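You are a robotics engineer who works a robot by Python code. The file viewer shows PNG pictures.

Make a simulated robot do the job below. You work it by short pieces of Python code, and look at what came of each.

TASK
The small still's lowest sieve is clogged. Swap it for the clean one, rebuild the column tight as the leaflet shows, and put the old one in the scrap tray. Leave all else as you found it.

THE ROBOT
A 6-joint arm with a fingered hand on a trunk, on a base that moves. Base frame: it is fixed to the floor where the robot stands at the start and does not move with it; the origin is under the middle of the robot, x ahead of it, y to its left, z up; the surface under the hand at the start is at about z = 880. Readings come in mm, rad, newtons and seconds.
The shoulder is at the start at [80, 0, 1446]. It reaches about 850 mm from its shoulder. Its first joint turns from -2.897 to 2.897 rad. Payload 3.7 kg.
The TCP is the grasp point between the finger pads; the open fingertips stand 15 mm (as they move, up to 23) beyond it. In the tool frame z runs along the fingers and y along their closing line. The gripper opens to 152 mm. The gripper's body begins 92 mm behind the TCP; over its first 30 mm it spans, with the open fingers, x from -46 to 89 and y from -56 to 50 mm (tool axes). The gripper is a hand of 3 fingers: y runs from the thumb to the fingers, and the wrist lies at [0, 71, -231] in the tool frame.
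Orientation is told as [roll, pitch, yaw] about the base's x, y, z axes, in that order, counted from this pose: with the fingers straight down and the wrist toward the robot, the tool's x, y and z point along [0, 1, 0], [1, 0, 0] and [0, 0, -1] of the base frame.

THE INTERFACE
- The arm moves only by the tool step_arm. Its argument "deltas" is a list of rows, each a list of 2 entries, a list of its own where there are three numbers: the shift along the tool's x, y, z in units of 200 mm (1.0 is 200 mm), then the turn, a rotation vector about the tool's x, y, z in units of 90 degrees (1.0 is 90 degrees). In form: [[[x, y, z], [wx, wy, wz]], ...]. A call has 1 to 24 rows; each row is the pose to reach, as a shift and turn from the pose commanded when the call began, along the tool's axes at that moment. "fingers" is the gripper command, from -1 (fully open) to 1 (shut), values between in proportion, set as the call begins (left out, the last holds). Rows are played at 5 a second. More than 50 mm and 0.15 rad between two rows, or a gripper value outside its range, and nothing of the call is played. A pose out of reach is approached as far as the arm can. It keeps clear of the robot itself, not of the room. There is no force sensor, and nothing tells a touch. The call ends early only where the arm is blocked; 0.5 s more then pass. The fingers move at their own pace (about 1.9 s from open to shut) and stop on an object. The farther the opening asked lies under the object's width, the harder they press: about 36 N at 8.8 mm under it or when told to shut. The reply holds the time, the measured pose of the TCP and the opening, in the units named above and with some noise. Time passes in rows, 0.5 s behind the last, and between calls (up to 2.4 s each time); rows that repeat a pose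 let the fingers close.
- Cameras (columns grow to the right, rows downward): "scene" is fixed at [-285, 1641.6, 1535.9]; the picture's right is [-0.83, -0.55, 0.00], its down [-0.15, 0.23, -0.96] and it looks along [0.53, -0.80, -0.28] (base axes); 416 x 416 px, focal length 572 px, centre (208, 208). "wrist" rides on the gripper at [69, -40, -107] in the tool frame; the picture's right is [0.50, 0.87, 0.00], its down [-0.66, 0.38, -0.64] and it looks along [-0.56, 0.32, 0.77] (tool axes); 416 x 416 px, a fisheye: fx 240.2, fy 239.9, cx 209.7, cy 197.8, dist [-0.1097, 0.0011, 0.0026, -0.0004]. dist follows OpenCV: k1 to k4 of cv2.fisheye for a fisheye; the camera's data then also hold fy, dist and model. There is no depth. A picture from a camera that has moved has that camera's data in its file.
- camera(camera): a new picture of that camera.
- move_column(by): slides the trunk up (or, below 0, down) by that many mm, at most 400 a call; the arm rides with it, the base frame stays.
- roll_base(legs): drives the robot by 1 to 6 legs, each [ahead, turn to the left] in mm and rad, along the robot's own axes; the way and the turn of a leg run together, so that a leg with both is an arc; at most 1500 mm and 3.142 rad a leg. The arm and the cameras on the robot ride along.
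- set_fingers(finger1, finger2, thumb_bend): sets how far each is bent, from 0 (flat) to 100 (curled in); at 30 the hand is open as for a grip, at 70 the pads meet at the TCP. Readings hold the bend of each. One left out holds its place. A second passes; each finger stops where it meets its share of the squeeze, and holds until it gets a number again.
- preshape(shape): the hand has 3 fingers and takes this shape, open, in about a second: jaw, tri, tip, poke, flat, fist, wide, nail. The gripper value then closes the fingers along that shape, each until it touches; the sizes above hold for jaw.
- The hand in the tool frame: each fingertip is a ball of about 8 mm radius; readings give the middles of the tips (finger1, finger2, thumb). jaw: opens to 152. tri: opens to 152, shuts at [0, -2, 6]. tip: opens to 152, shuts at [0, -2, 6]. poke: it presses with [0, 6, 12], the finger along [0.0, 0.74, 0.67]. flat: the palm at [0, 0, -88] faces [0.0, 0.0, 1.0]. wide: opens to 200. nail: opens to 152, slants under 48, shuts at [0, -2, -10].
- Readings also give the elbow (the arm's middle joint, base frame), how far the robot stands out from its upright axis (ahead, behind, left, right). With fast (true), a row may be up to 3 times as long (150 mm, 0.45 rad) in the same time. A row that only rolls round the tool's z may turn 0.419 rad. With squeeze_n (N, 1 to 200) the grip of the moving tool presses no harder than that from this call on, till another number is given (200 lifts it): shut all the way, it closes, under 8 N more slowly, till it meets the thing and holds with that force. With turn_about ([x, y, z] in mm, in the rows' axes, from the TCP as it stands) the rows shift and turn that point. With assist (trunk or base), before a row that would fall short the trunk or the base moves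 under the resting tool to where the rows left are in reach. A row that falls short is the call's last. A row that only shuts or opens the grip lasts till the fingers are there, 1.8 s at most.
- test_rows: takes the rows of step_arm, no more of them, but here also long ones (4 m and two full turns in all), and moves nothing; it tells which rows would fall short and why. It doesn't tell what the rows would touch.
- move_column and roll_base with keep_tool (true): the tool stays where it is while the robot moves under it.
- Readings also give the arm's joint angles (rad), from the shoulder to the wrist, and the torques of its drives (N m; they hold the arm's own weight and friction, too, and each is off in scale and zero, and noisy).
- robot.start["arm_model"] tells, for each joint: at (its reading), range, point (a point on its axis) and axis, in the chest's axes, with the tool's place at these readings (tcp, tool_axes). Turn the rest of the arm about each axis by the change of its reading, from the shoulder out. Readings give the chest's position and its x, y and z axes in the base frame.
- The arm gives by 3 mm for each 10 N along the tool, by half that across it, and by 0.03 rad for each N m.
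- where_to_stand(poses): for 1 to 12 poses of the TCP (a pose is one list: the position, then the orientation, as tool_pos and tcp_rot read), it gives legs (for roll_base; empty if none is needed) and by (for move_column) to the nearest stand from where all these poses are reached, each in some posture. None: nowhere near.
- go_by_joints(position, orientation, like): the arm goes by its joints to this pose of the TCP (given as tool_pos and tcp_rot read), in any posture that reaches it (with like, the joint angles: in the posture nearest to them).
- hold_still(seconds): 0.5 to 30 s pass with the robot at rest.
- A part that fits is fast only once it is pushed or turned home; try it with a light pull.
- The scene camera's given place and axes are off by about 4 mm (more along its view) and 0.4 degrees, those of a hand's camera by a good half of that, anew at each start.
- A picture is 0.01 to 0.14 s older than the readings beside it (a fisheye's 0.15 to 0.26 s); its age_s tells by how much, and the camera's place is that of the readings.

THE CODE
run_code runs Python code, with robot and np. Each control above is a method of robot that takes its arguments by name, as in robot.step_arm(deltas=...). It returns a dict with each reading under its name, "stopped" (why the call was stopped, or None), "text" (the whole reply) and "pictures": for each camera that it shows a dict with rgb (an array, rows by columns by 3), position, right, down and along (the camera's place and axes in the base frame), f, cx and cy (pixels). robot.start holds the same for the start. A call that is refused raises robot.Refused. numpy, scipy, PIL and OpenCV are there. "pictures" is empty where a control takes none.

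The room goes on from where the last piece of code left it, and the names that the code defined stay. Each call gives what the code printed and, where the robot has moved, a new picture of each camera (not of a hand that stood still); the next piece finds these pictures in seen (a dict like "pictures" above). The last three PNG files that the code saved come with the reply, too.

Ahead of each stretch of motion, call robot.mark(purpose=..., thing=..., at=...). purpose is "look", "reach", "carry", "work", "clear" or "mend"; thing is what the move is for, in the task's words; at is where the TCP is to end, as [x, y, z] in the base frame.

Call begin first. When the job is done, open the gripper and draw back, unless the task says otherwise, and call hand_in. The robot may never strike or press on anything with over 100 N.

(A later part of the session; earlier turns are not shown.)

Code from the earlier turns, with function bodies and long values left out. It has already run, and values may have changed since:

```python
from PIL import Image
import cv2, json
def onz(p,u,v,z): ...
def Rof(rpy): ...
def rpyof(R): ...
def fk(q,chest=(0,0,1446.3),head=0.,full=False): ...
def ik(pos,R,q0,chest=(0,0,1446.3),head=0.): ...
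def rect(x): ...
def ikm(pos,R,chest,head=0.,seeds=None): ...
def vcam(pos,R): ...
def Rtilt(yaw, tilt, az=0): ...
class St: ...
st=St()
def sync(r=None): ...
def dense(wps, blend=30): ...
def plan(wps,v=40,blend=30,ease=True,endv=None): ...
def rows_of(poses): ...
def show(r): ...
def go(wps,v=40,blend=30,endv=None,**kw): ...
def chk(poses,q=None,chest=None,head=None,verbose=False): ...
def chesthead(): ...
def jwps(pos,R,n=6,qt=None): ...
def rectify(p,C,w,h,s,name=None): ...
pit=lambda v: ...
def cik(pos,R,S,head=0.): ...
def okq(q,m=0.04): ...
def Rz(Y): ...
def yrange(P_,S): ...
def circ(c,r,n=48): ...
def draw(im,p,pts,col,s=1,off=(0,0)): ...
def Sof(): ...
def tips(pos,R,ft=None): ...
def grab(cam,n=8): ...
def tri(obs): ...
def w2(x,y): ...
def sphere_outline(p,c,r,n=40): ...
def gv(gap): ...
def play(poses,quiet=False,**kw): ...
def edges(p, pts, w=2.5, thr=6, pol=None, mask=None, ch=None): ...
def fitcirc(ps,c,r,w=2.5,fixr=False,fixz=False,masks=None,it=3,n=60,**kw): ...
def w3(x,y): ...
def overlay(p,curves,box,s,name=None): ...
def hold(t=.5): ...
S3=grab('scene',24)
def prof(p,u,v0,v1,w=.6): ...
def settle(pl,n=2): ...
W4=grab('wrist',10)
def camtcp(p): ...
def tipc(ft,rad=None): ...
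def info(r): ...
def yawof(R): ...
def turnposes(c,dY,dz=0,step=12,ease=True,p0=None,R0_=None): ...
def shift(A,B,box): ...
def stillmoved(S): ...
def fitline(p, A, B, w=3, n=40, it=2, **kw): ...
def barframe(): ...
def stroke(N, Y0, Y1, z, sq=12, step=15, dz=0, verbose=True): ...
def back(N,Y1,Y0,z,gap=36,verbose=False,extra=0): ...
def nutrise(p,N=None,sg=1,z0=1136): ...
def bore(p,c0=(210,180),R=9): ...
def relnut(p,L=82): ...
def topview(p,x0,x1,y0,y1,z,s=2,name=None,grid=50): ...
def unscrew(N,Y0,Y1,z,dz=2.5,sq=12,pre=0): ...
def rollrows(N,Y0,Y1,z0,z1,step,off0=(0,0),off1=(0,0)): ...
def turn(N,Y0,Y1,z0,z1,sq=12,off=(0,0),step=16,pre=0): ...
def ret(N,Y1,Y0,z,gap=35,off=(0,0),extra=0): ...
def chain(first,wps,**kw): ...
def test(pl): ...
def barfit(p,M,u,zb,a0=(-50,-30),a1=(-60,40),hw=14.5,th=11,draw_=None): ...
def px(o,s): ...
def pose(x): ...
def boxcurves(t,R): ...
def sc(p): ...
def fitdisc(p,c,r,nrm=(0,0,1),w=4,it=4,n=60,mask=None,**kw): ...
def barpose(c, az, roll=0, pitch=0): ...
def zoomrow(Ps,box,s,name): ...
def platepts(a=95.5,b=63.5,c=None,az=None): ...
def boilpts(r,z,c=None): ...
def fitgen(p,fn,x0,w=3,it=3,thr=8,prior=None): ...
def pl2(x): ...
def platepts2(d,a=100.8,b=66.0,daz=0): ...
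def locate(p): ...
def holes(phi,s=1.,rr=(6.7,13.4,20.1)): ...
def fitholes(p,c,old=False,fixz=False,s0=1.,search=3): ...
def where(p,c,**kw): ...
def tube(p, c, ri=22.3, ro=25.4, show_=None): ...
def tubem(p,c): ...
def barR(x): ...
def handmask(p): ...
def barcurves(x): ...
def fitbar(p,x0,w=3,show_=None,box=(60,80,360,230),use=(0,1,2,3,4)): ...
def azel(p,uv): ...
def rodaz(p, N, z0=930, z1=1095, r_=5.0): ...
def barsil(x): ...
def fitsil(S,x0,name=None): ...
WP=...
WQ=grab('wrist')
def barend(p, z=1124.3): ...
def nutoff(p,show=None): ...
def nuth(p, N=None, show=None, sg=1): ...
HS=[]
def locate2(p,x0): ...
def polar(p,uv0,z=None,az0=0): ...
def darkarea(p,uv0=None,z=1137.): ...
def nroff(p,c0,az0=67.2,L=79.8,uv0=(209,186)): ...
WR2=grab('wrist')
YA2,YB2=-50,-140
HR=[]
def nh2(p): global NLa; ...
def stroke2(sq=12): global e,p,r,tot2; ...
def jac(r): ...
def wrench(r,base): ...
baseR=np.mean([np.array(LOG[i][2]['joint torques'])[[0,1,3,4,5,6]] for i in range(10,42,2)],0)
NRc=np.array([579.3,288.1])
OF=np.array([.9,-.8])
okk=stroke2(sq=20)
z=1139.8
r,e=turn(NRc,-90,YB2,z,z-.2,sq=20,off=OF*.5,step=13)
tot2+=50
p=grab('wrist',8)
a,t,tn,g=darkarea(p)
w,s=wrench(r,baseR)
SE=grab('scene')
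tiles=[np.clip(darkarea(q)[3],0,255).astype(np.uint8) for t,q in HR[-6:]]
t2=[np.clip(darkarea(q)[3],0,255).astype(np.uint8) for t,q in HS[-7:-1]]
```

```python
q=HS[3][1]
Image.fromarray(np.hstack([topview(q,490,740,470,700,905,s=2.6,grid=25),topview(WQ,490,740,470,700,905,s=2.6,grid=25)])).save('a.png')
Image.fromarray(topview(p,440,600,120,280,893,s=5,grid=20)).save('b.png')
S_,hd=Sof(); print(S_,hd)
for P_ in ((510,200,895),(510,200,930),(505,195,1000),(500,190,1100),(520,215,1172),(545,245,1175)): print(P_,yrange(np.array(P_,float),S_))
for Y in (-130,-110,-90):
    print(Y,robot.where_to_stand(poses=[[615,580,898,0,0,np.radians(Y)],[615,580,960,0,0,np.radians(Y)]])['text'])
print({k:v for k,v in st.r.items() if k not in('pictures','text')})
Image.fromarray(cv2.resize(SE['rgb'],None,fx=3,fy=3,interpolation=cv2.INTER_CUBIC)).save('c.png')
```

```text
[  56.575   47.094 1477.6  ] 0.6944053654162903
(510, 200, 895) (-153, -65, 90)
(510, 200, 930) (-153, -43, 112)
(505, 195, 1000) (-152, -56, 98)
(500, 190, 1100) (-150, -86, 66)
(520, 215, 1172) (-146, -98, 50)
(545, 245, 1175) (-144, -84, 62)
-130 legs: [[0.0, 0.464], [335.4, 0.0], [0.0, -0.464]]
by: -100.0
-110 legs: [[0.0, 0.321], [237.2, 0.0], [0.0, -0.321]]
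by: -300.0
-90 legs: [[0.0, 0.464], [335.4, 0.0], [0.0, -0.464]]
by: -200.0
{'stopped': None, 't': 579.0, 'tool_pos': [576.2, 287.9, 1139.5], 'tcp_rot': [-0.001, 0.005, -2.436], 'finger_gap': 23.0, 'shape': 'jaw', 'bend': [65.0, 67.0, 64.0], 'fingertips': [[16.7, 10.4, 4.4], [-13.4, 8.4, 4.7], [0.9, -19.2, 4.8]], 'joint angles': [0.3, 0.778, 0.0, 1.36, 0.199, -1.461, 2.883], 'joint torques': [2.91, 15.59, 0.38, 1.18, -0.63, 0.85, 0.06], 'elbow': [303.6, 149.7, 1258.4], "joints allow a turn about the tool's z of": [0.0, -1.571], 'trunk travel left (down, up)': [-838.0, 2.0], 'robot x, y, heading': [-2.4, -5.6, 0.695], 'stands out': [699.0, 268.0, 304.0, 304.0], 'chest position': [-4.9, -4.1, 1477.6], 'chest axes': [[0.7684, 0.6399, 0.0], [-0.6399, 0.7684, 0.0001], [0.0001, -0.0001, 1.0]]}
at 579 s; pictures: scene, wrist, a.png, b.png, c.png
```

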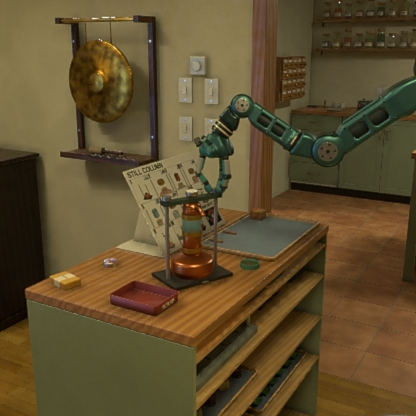

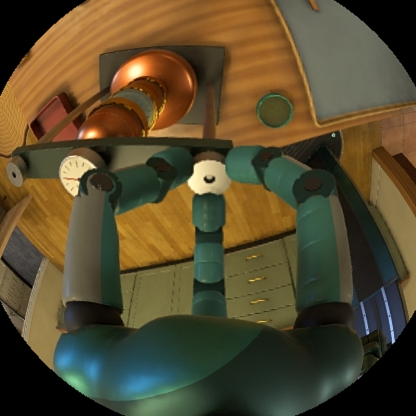

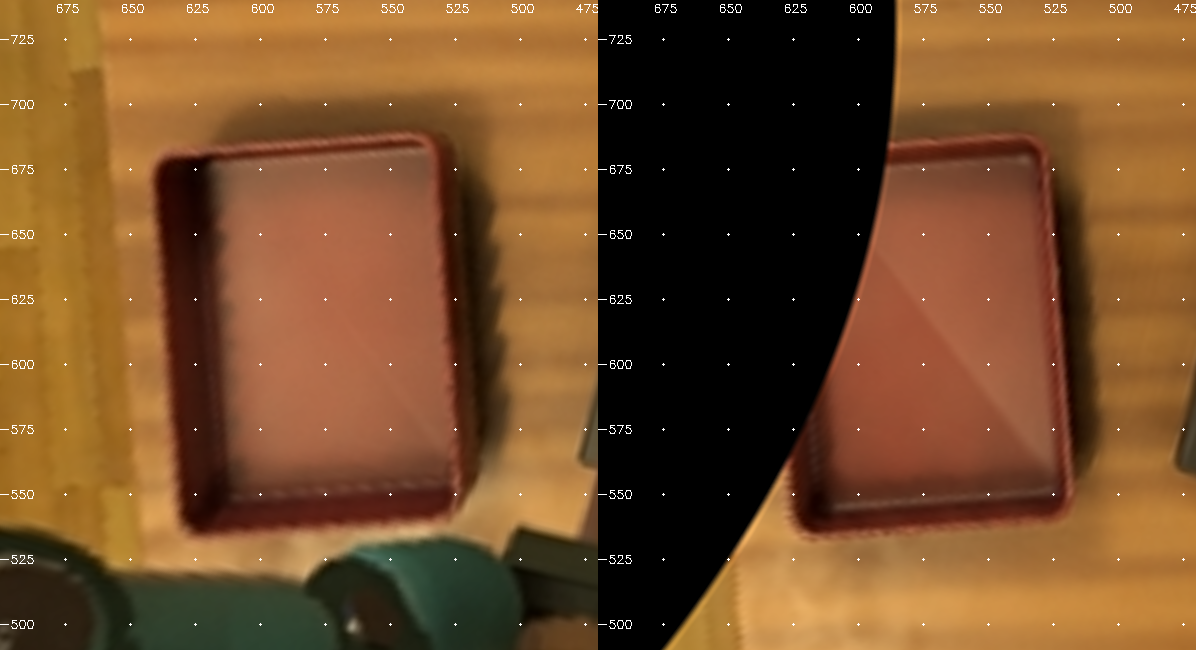

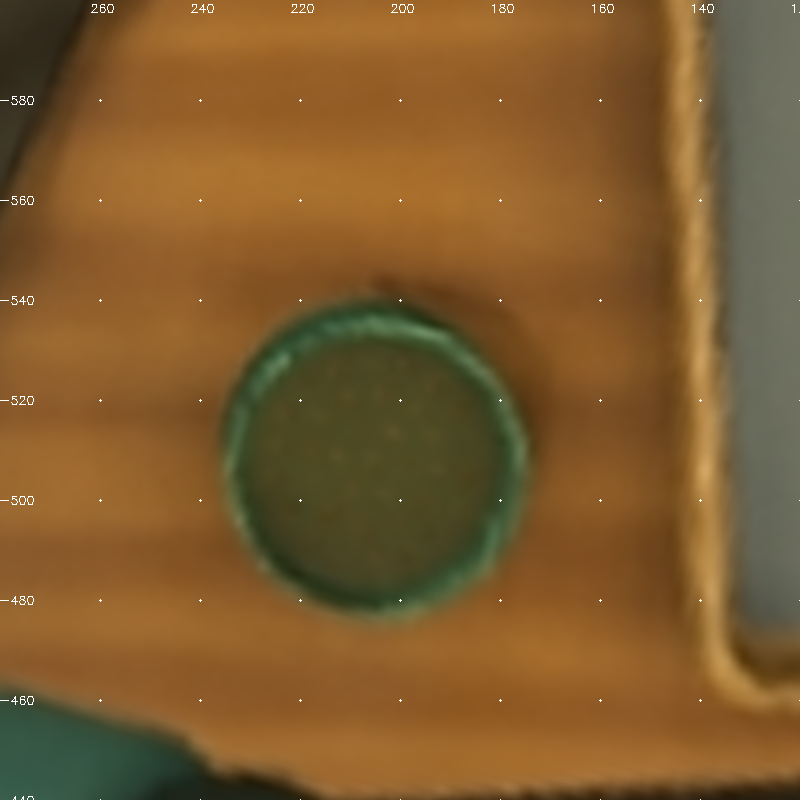

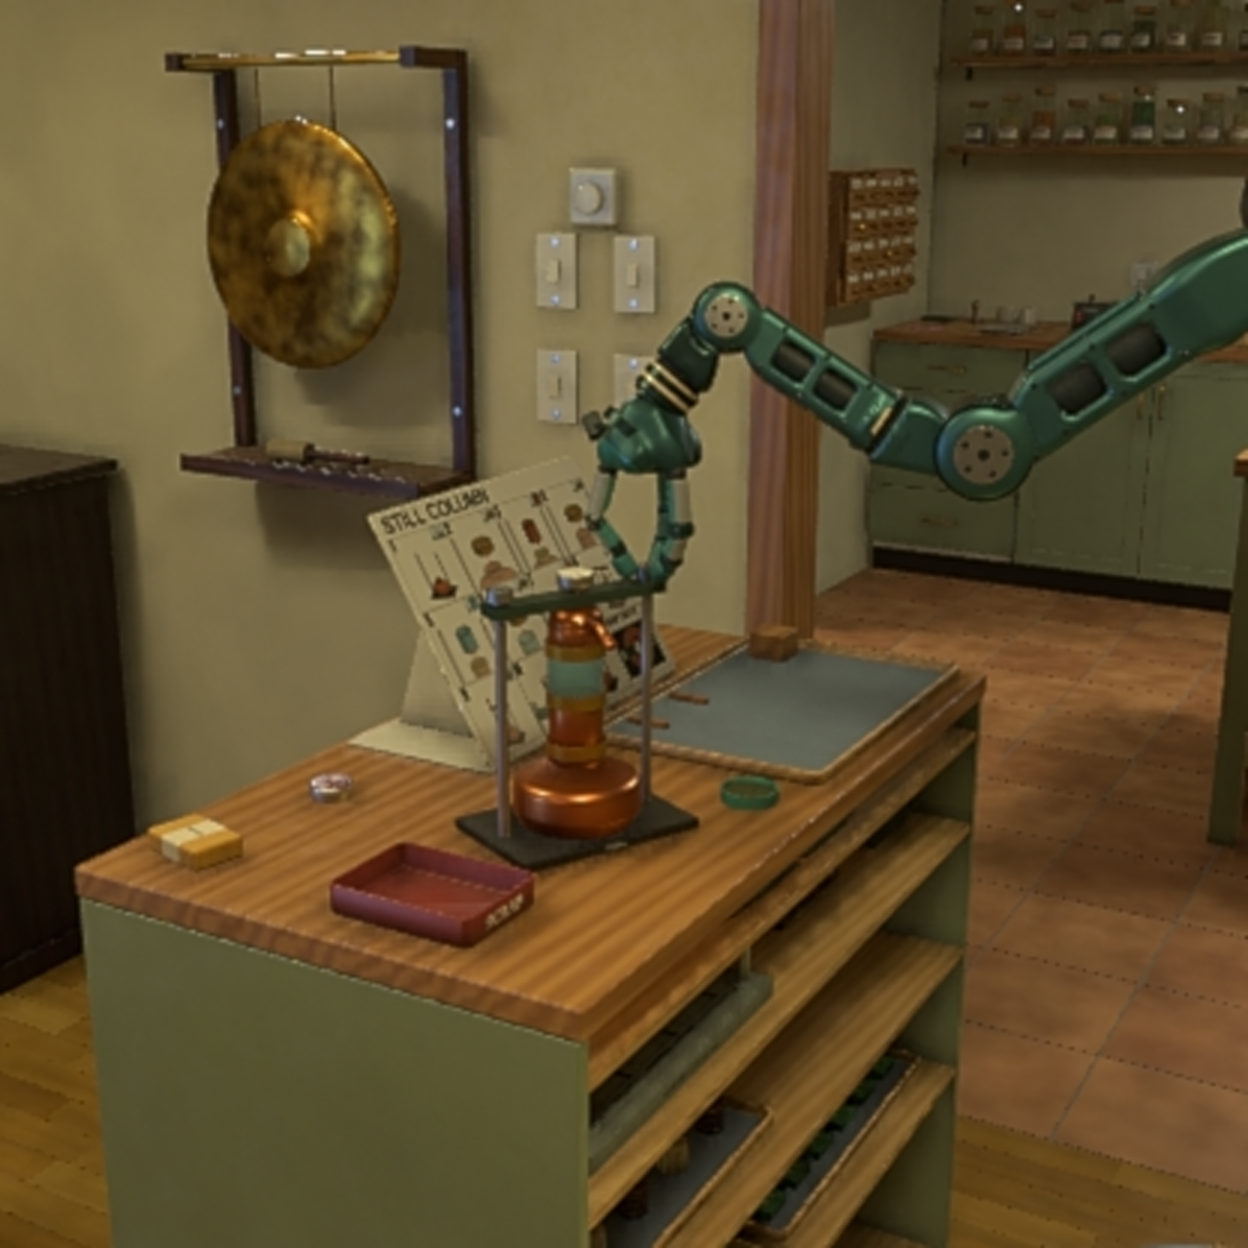

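```python
ims=[topview(q_,-450,650,-400,900,0,s=.5,grid=200) for q_ in (WP,HS[3][1])]; ims2=[topview(q_,-450,650,-400,900,0,s=.5,grid=200) for q_ in (WR2,sc(SE))]
for im in ims+ims2:
    for b in ((-2,-6),(62,387)): cv2.circle(im,(int((900-b[1])*.5),int((650-b[0])*.5)),152,(0,255,255),1)
Image.fromarray(np.vstack([np.hstack(ims),np.hstack(ims2)])).save('a.png')
Image.fromarray(topview(sc(SE),380,760,0,760,880,s=1.6,grid=50)).save('b.png')
Sn=np.array([119,443,1477.6])
for P_ in ((465,215,950),(440,300,945),(435,400,945),(470,500,948),(560,575,950),(612,588,945),(612,588,897)): print(P_,yrange(np.array(P_,float),Sn),np.round(cik(np.array(P_,float),Rz(-146),Sn,.775),2))
for Sx,h in (((57,47),.695),((45,100),1.2),((30,135),1.545),((37,405),1.545),((85,430),1.15)): print(Sx,np.round(cik(np.array([465,215,950.]),Rz(-138),np.r_[Sx,1477.6],h),2))
```

```text
(465, 215, 950) (-203, -105, 100) [ 1.52  0.28  0.    1.5   0.68 -1.59  1.88]
(440, 300, 945) (-196, -106, 92) [ 1.38  0.07  0.    1.77  0.64 -1.55  2.02]
(435, 400, 945) (-180, -94, 88) [ 1.09 -0.07  0.    1.93  0.54 -1.41  2.27]
(470, 500, 948) (-163, -73, 92) [ 0.72 -0.01  0.    1.87  0.35 -1.26  2.6 ]
(560, 575, 950) (-155, -1, 138) [ 0.54  0.29  0.    1.49  0.25 -1.13  2.75]
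(612, 588, 945) (-156, -70, 88) [ 0.54  0.46  0.    1.2   0.27 -1.01  2.72]
(612, 588, 897) (-156, -94, 64) [ 0.54  0.49  0.    0.97  0.31 -0.81  2.65]
(57, 47) [ 0.37  0.23  0.    1.57  0.28 -1.16  2.71]
(45, 100) [ 1.02  0.23  0.    1.58  0.37 -1.21  2.57]
(30, 135) [ 1.46  0.26  0.    1.54  0.42 -1.24  2.47]
(37, 405) [ 2.11  0.45  0.    1.23  0.67 -1.49  1.85]
(85, 430) [ 1.83  0.37  0.    1.37  0.69 -1.6   1.8 ]
at 579 s; pictures: a.png, b.png
```

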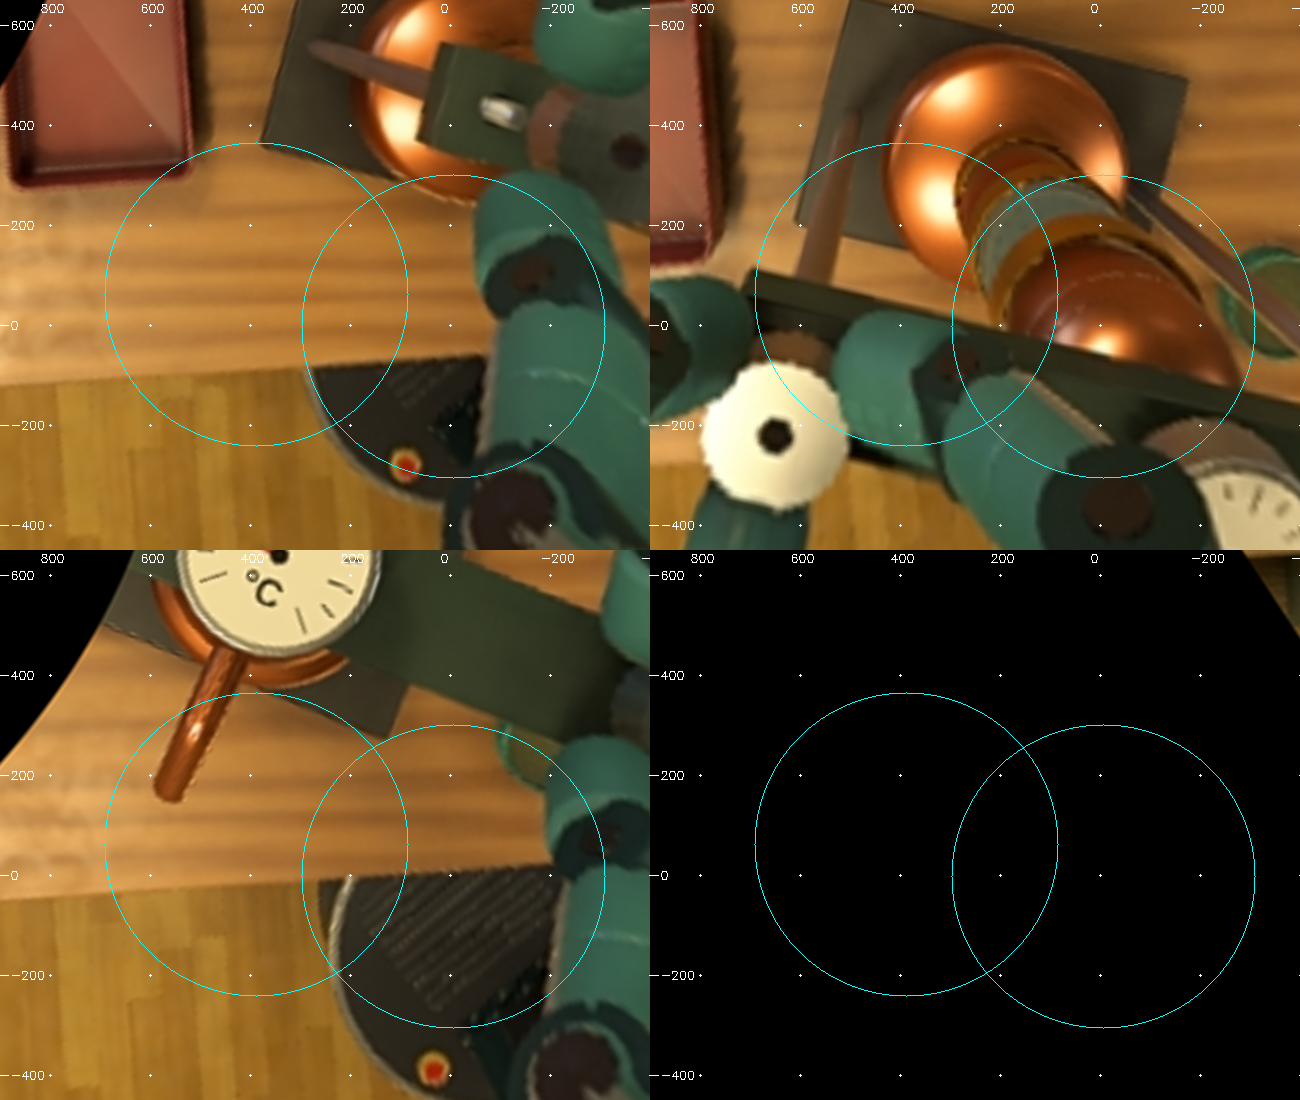

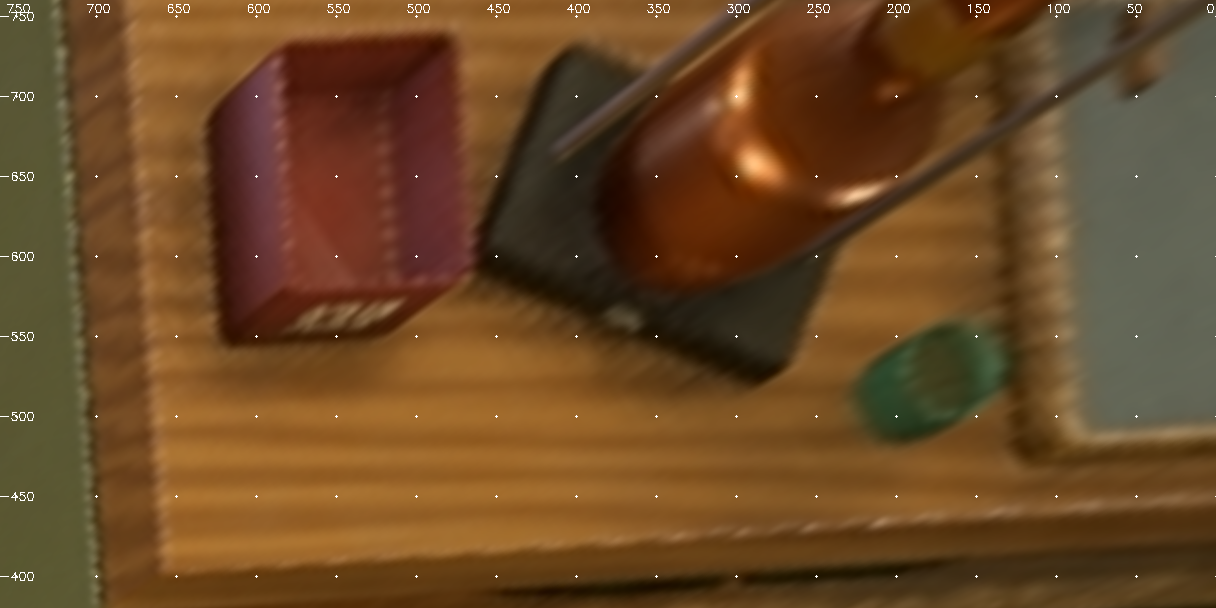

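```python
O2=np.array([508.5,202.5]); YO=-140
first=[(st.pos.copy(),st.R.copy()),(st.pos+[0,0,4],st.R.copy())]
pl=settle(chain(first,[(np.r_[NRc,1178],Rz(YO)),((505,200,1178),Rz(YO)),((494,188,1100),Rz(YO)),((496,190,990),Rz(YO)),(np.r_[O2,930],Rz(YO))],v=36,blend=35),1)
if test(pl):
    robot.mark(purpose="clear",thing="nut (near stud)",at=[579.3,288.1,1178])
    r=play(pl[:2],fingers=gv(38)); info(r)
    WT_=grab('wrist')
    if r['finger_gap']>28:
        robot.mark(purpose="reach",thing="old sieve",at=[508.5,202.5,895])
        r=play(pl[2:],fingers=gv(74)); info(r)
        WV=grab('wrist'); SV=grab('scene'); print(fitsil(SV,(610.9,363.7,1124.2,67.2,0,0)))
        x=fitcirc([WV],(508.5,202.5,895),28.5,fixz=True,w=5); print(x,camtcp(WV)[0].round(1))
        overlay(WV,[circ(x[0][:3],x[0][3])],(120,80,300,240),6,'b.png')
        a=overlay(S3,[],(140,170,240,295),6); b=overlay(SV,[],(140,170,240,295),6); Image.fromarray(np.hstack([a,b])).save('c.png')
        Image.fromarray(np.hstack([overlay(W4,[],(170,130,250,210),8),overlay(WT_,[],(170,130,250,210),8)])).save('a.png'); print(darkarea(WT_)[:3],darkarea(W4)[:3])
```

```text
worst 0.0 margin 0.1 dq 0.17 end q [ 0.42  0.35  0.    1.33  0.31 -1.04  2.64]
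16 rows ok
t 580.6 pos [576.9, 287.5, 1144.7] rot [   0.     0.2 -139.9] gap 39.2 bend [60.0, 60.0, 60.0] stopped None
   q [0.298, 0.784, 0.0, 1.367, 0.194, -1.471, 2.889] err [-2.4 -0.6  1.1] [ 0.15 -0.18  0.08] chest [-4.9, -4.0, 1477.6]
   tips [[23.1, 12.7, 5.4], [-23.2, 14.3, 6.3], [-0.2, -27.2, 5.9]] centre [-0.5 -0.3] dia 37.9 world [ 576.8  288.1 1138.7] tq [0.25, 15.34, 0.52, 1.41, -0.01, 0.52, 0.0]
t 583.8 pos [508.0, 201.3, 929.8] rot [   0.    0. -140.] gap 73.8 bend [51.0, 51.0, 50.0] stopped None
   q [0.426, 0.337, 0.0, 1.342, 0.312, -1.051, 2.644] err [-0.5 -1.2 -0.2] [0.   0.   0.03] chest [-5.0, -4.1, 1477.6]
   tips [[39.2, 21.8, 5.8], [-39.4, 23.3, 5.7], [-0.8, -44.7, 6.3]] centre [-0.5  0.4] dia 74.2 world [507.3 201.4 923.8] tq [1.44, 10.72, -0.33, 1.39, 0.26, 0.57, 0.09]
(array([ 610.86,  363.67, 1124.03,   67.27,   -0.09,    0.  ]), np.float64(0.15), [20, 17, 11, 10, 8, 6, 5, 5])
(array([508.331, 201.408, 895.   ,  29.217]), 0.2, 56) [507.  201.8 930.9]
(np.float64(19.9), np.float64(3.07), np.float64(0.707)) (np.float64(20.4), np.float64(3.46), np.float64(0.703))
at 584 s; pictures: scene, wrist, b.png, c.png, a.png
```

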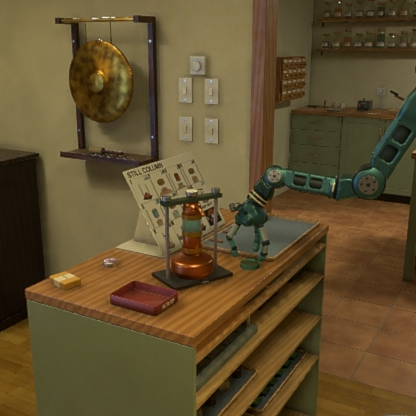

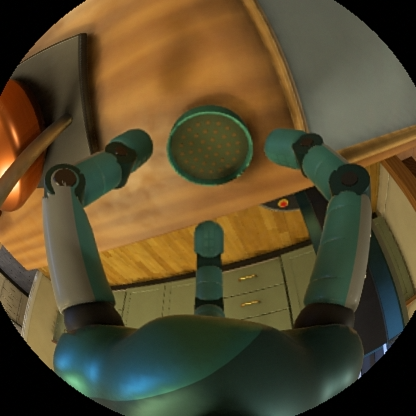

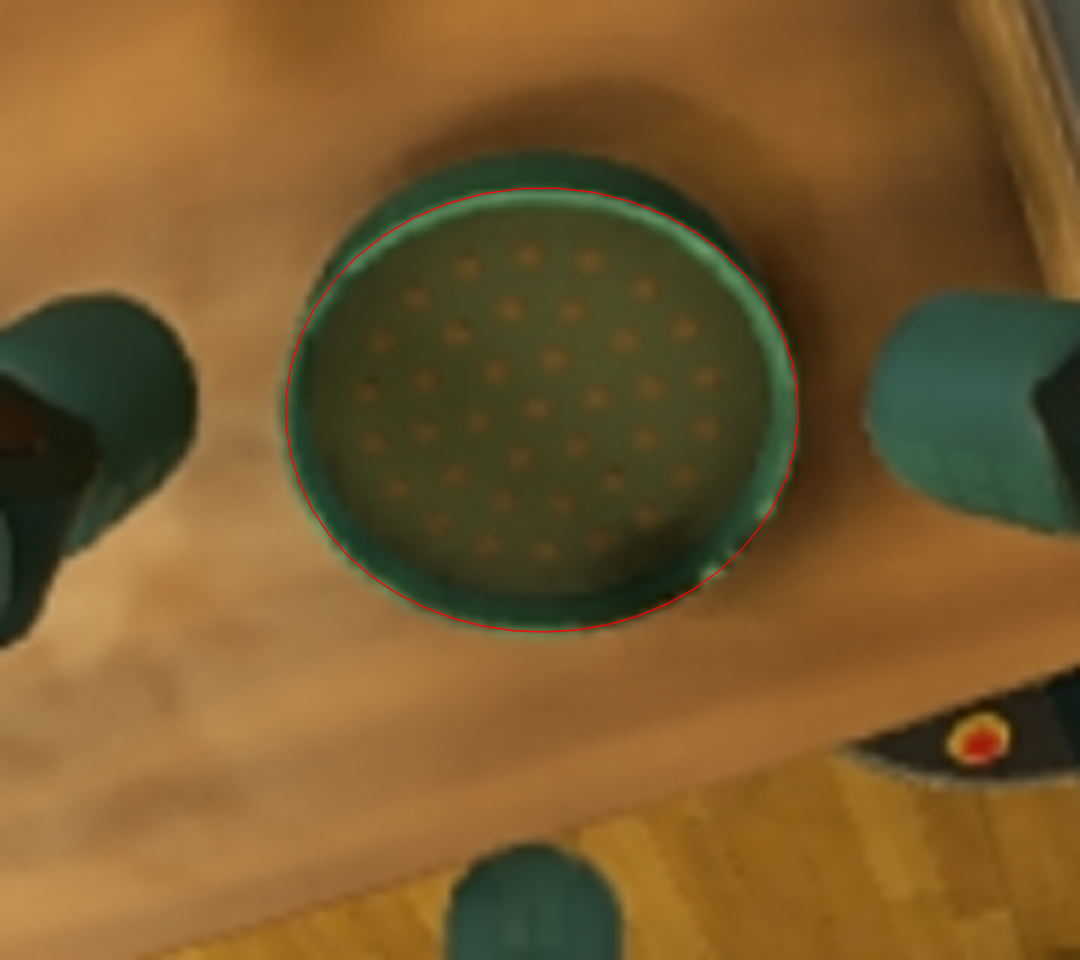

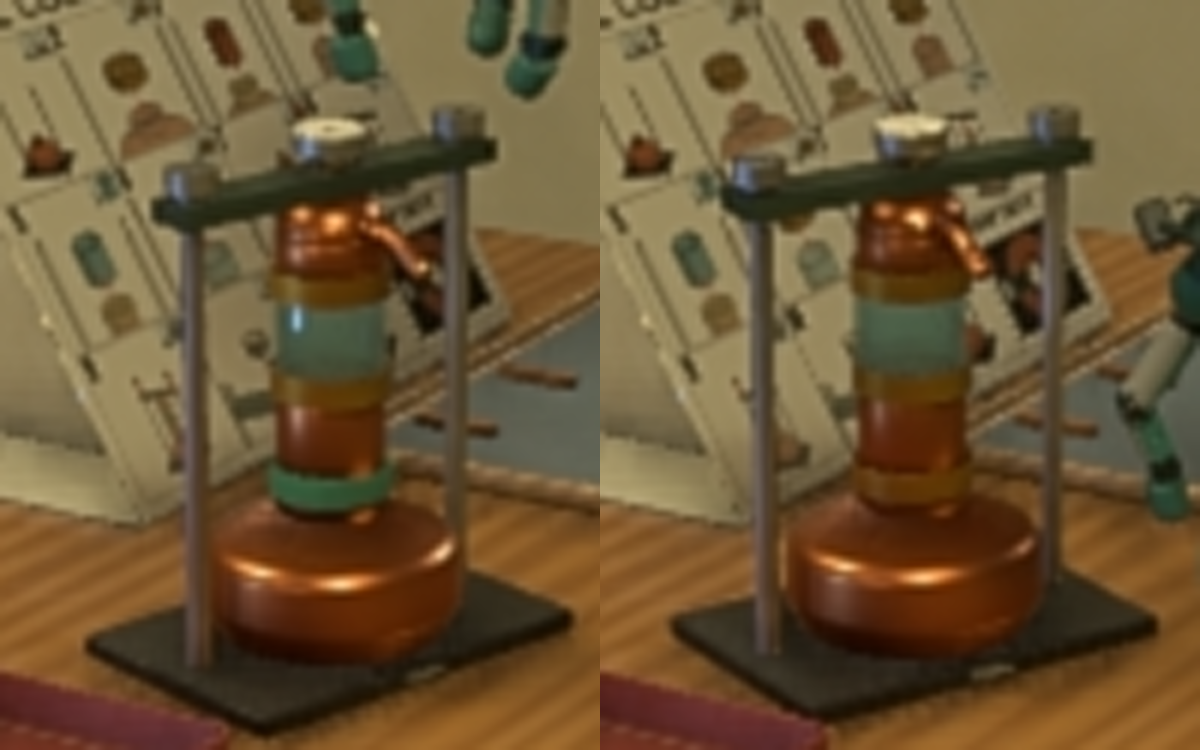

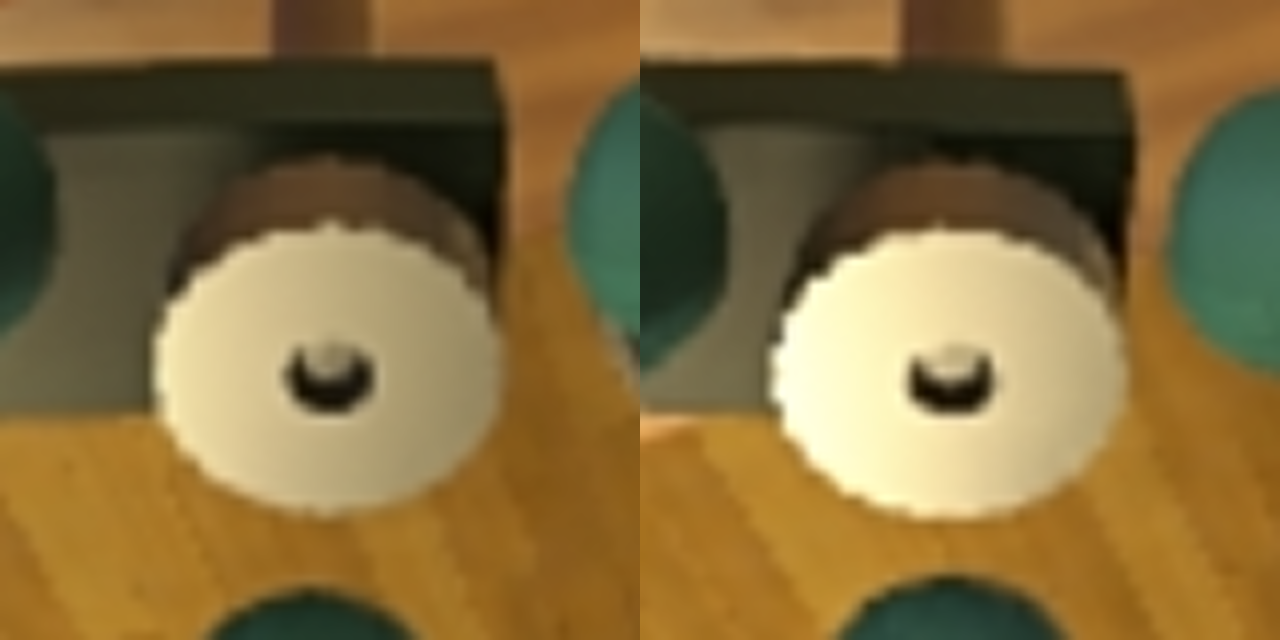

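```python
O2=np.array([509.0,202.0])
r=play(plan([(np.r_[O2,896.8],Rz(YO))],v=14),fingers=gv(68)); info(r)
r=play([(np.r_[O2,896.8],Rz(YO))]*4,fingers=1,squeeze_n=16); info(r)
if 50<r['finger_gap']<60:
    pl=plan([(np.r_[O2,925],Rz(YO)),((470,212,948),Rz(YO))],v=22,blend=20)
    robot.mark(purpose="carry",thing="old sieve",at=[612,588,899])
    r=play(pl,fingers=1,squeeze_n=16); info(r)
    WV2=grab('wrist'); overlay(WV2,[],(120,100,300,260),6,'b.png')
```

```text
t 585.2 pos [507.9, 201.6, 896.3] rot [   0.    0. -140.] gap 67.3 bend [52.0, 52.0, 52.0] stopped None
   q [0.426, 0.351, 0.0, 1.194, 0.342, -0.922, 2.592] err [-1.1 -0.4 -0.5] [0.   0.   0.03] chest [-5.1, -4.2, 1477.7]
   tips [[36.0, 20.5, 5.9], [-36.2, 21.2, 7.4], [0.6, -42.8, 5.1]] centre [-0.3 -0.7] dia 68.1 world [508.3 202.3 890.3] tq [0.74, 10.69, 0.38, 1.15, 0.24, 0.62, -0.01]
t 587.3 pos [508.1, 201.5, 896.5] rot [   0.    0. -140.] gap 54.2 bend [55.0, 58.0, 55.0] stopped None
   q [0.426, 0.351, 0.0, 1.196, 0.342, -0.923, 2.594] err [-0.9 -0.5 -0.3] [0.   0.   0.03] chest [-4.7, -4.0, 1477.6]
   tips [[31.0, 18.5, 5.5], [-27.7, 16.9, 5.9], [-0.3, -35.6, 6.1]] centre [ 2.2 -0.9] dia 53.5 world [510.2 200.4 890.5] tq [0.94, 11.23, 0.16, 2.39, 0.18, 0.54, 0.02]
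t 589.0 pos [471.5, 212.0, 948.7] rot [   0.     0.  -140.1] gap 54.2 bend [55.0, 58.0, 55.0] stopped None
   q [0.374, 0.237, 0.0, 1.564, 0.262, -1.15, 2.738] err [1.5 0.  0.7] [ 0.    0.   -0.09] chest [-4.7, -4.1, 1477.6]
   tips [[31.0, 18.5, 5.5], [-27.7, 16.9, 5.9], [-0.3, -35.6, 6.1]] centre [ 2.2 -0.9] dia 53.5 world [473.6 210.9 942.7] tq [0.8, 10.49, 0.04, 1.83, 0.04, 0.79, 0.07]
at 589 s; pictures: scene, wrist, b.png
```

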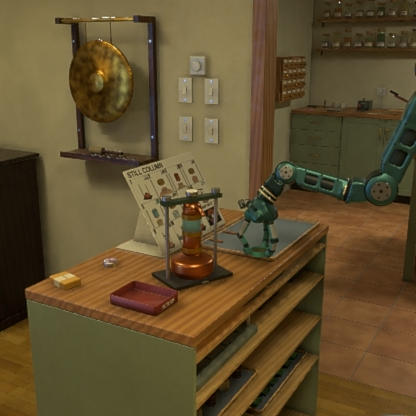

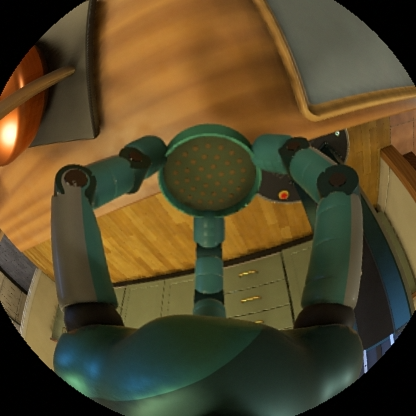

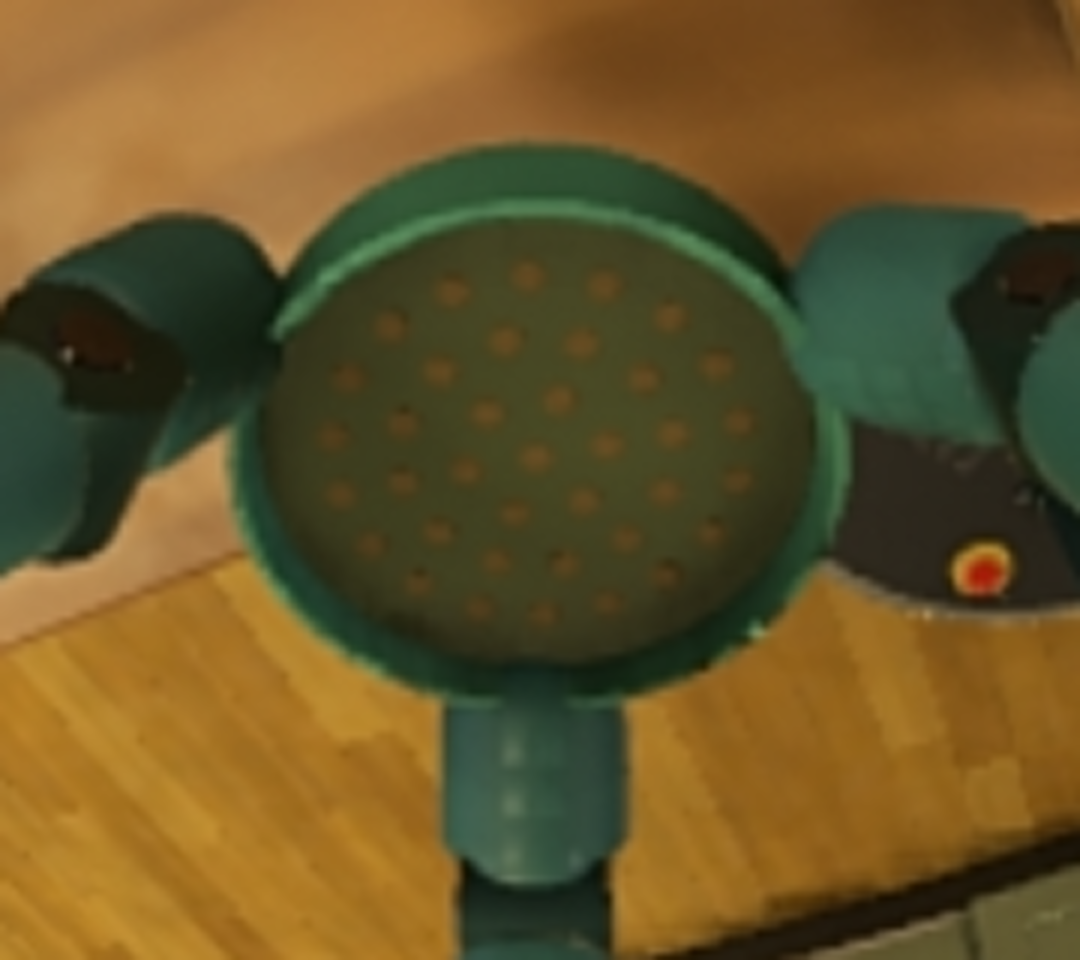

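```python
r=robot.roll_base(legs=[[70,0.85],[270,0],[70,-0.77]],keep_tool=True); st.r=r; print(r['stopped'],r['t'],r['tool_pos'],np.degrees(r['tcp_rot']).round(1),r['robot x, y, heading'],r['joint angles'],r['finger_gap']); sync(); info(r)
```

```text
None 609.0 [468.7, 209.1, 948.1] [  -0.1   -0.1 -140.7] [53.8, 385.8, 0.783] [1.529, 0.342, 0.0, 1.405, 0.689, -1.618, 1.792] 54.1
   tips [[31.0, 18.5, 5.5], [-27.7, 16.9, 5.9], [-0.3, -35.6, 6.1]] centre [ 2.2 -0.9] dia 53.5 world [470.8 208.  942.1] tq [0.65, 11.23, 0.1, 1.58, 0.64, 0.12, -0.04]
at 609 s; pictures: scene, wrist
```

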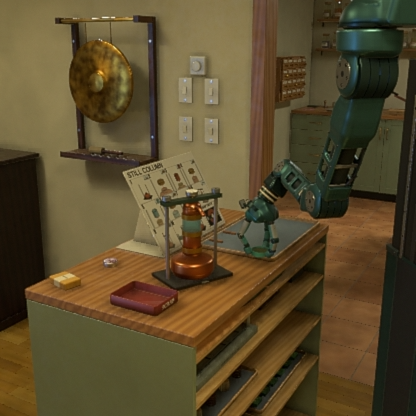

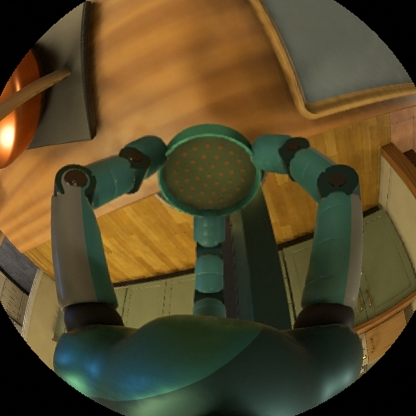

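```python
YT=-146.5; TT=np.array([610,588.])
pl=settle(plan([((432,300,945),Rz(-145)),((428,430,945),Rz(YT)),((490,565,948),Rz(YT)),(np.r_[TT,948],Rz(YT)),(np.r_[TT,932],Rz(YT))],v=38,blend=55),2)
def clear(pl):
    obst=[(np.linspace((579.5,288,888),(579.5,288,1137),30),12),(np.linspace((642,438,888),(642,438,1137),30),12),(np.linspace((610.6,362.6,950),(610.6,362.6,1142),30),30),(np.linspace((590,371,1098),(554,387,1076),10),6),(np.array([[610.6,362.6,920]]),66),(np.linspace((574,275,1119),(647,450,1119),20),16)]
    parts=[((69,-40,-107),30),((0,0,-115),58),((0,71,-231),45),((0,35,-175),42),((0,-62,-50),16),((54,31,-50),16),((-54,31,-50),16),((0,0,6),45)]
    return min((np.linalg.norm(P_-(p_+R_@np.array(c,float)),axis=1).min()-r1-r2,tuple(p_.round()),c) for p_,R_ in pl for c,r2 in parts for P_,r1 in obst)
print(clear(pl))
if test(pl) and clear(pl)[0]>12:
    r=play(pl,fingers=1,squeeze_n=16); info(r)
    WT=grab('wrist'); ST=grab('scene'); print(camtcp(WT)[0].round(1))
    Image.fromarray(topview(WT,510,720,490,680,905,s=4.5,grid=20)).save('a.png'); overlay(ST,[],(90,230,210,330),9,'b.png')
```

```text
(np.float64(19.037349676971957), (np.float64(433.0), np.float64(422.0), np.float64(945.0)), (69, -40, -107))
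worst 0.0 margin 0.22 dq 0.18 end q [ 0.55  0.48  0.    1.11  0.27 -0.94  2.71]
18 rows ok
t 613.1 pos [609.2, 587.1, 930.9] rot [  -0.2    0.2 -146.1] gap 54.6 bend [56.0, 58.0, 55.0] stopped None
   q [0.55, 0.48, 0.0, 1.114, 0.283, -0.946, 2.698] err [-0.8 -0.9 -1.1] [ 0.32 -0.06  0.4 ] chest [55.2, 386.2, 1477.0]
   tips [[31.0, 18.5, 5.5], [-27.1, 15.5, 5.6], [-0.3, -35.6, 6.1]] centre [ 2.9 -1.3] dia 52.8 world [611.9 585.5 924.9] tq [1.05, 13.65, 0.06, 2.01, 0.3, 0.83, -0.02]
[608.4 587.4 931.6]
at 613 s; pictures: scene, wrist, a.png, b.png
```

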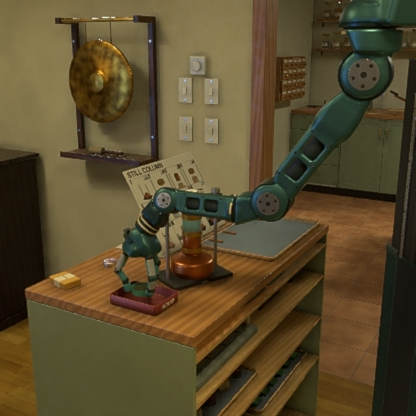

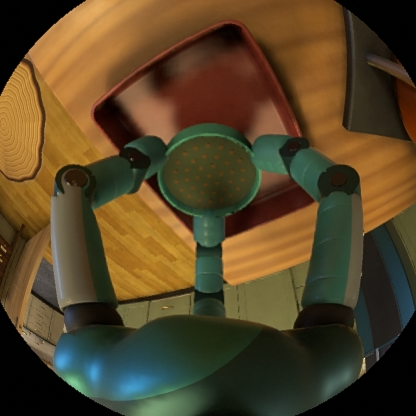

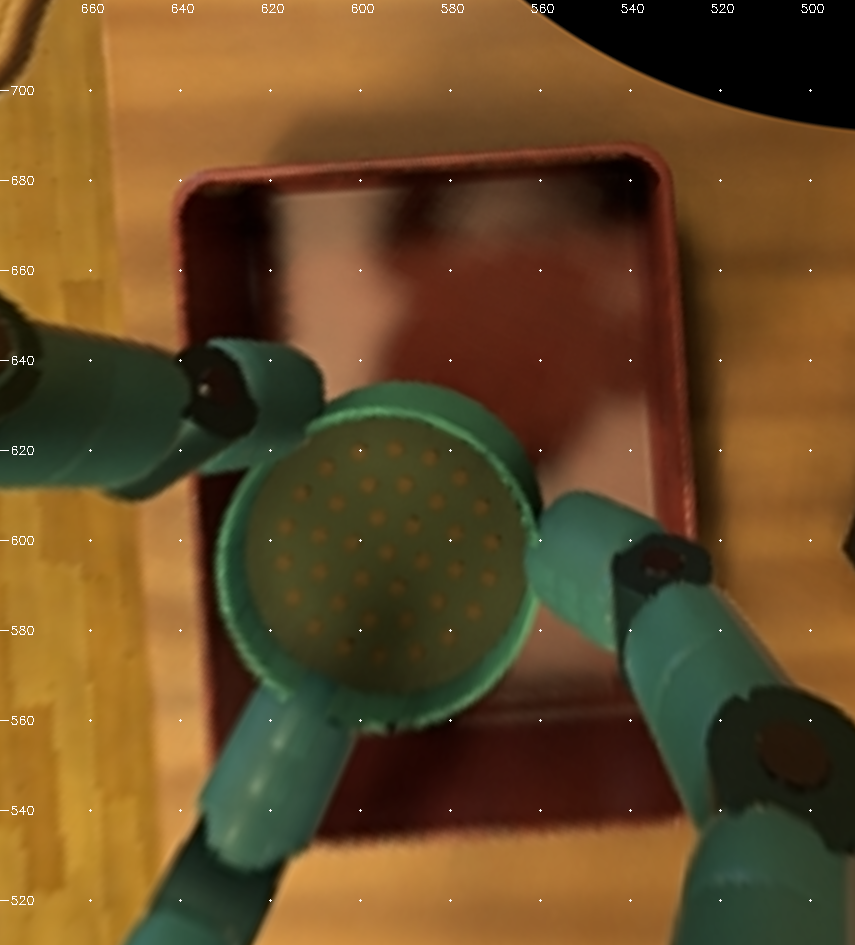

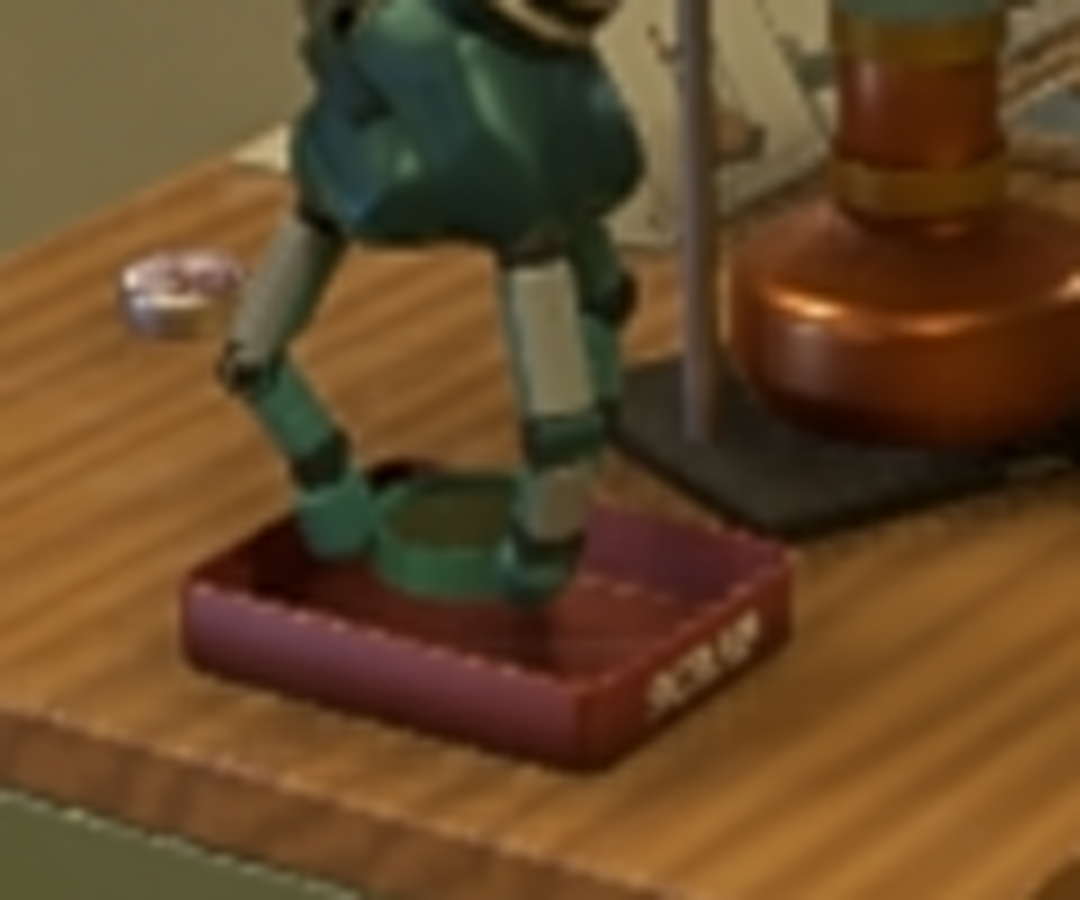

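```python
TT=np.array([610,591.5])
r=play(settle(plan([(np.r_[TT,921],Rz(YT)),(np.r_[TT,899],Rz(YT))],v=11,blend=6,endv=(6,3)),1),fingers=1,squeeze_n=16); info(r)
WT2=grab('wrist'); ST2=grab('scene')
overlay(WT2,[],(60,0,380,290),4,'a.png'); overlay(ST2,[],(90,230,210,330),9,'b.png'); print('tray shift',shift(ST,ST2,(108,292,160,318)))
```

```text
t 615.2 pos [609.4, 590.9, 900.1] rot [  -0.2    0.3 -146.1] gap 54.6 bend [56.0, 58.0, 55.0] stopped None
   q [0.543, 0.508, 0.0, 0.942, 0.312, -0.806, 2.655] err [-0.6 -0.6  1.1] [ 0.35 -0.11  0.4 ] chest [54.6, 386.1, 1477.1]
   tips [[31.0, 18.5, 5.5], [-27.1, 15.5, 5.6], [-0.3, -35.6, 6.1]] centre [ 2.9 -1.3] dia 52.8 world [612.1 589.3 894.1] tq [1.63, 13.45, -0.11, 2.01, 0.12, 0.71, -0.04]
tray shift [-0.12 -0.04]
at 615 s; pictures: scene, wrist, a.png, b.png
```

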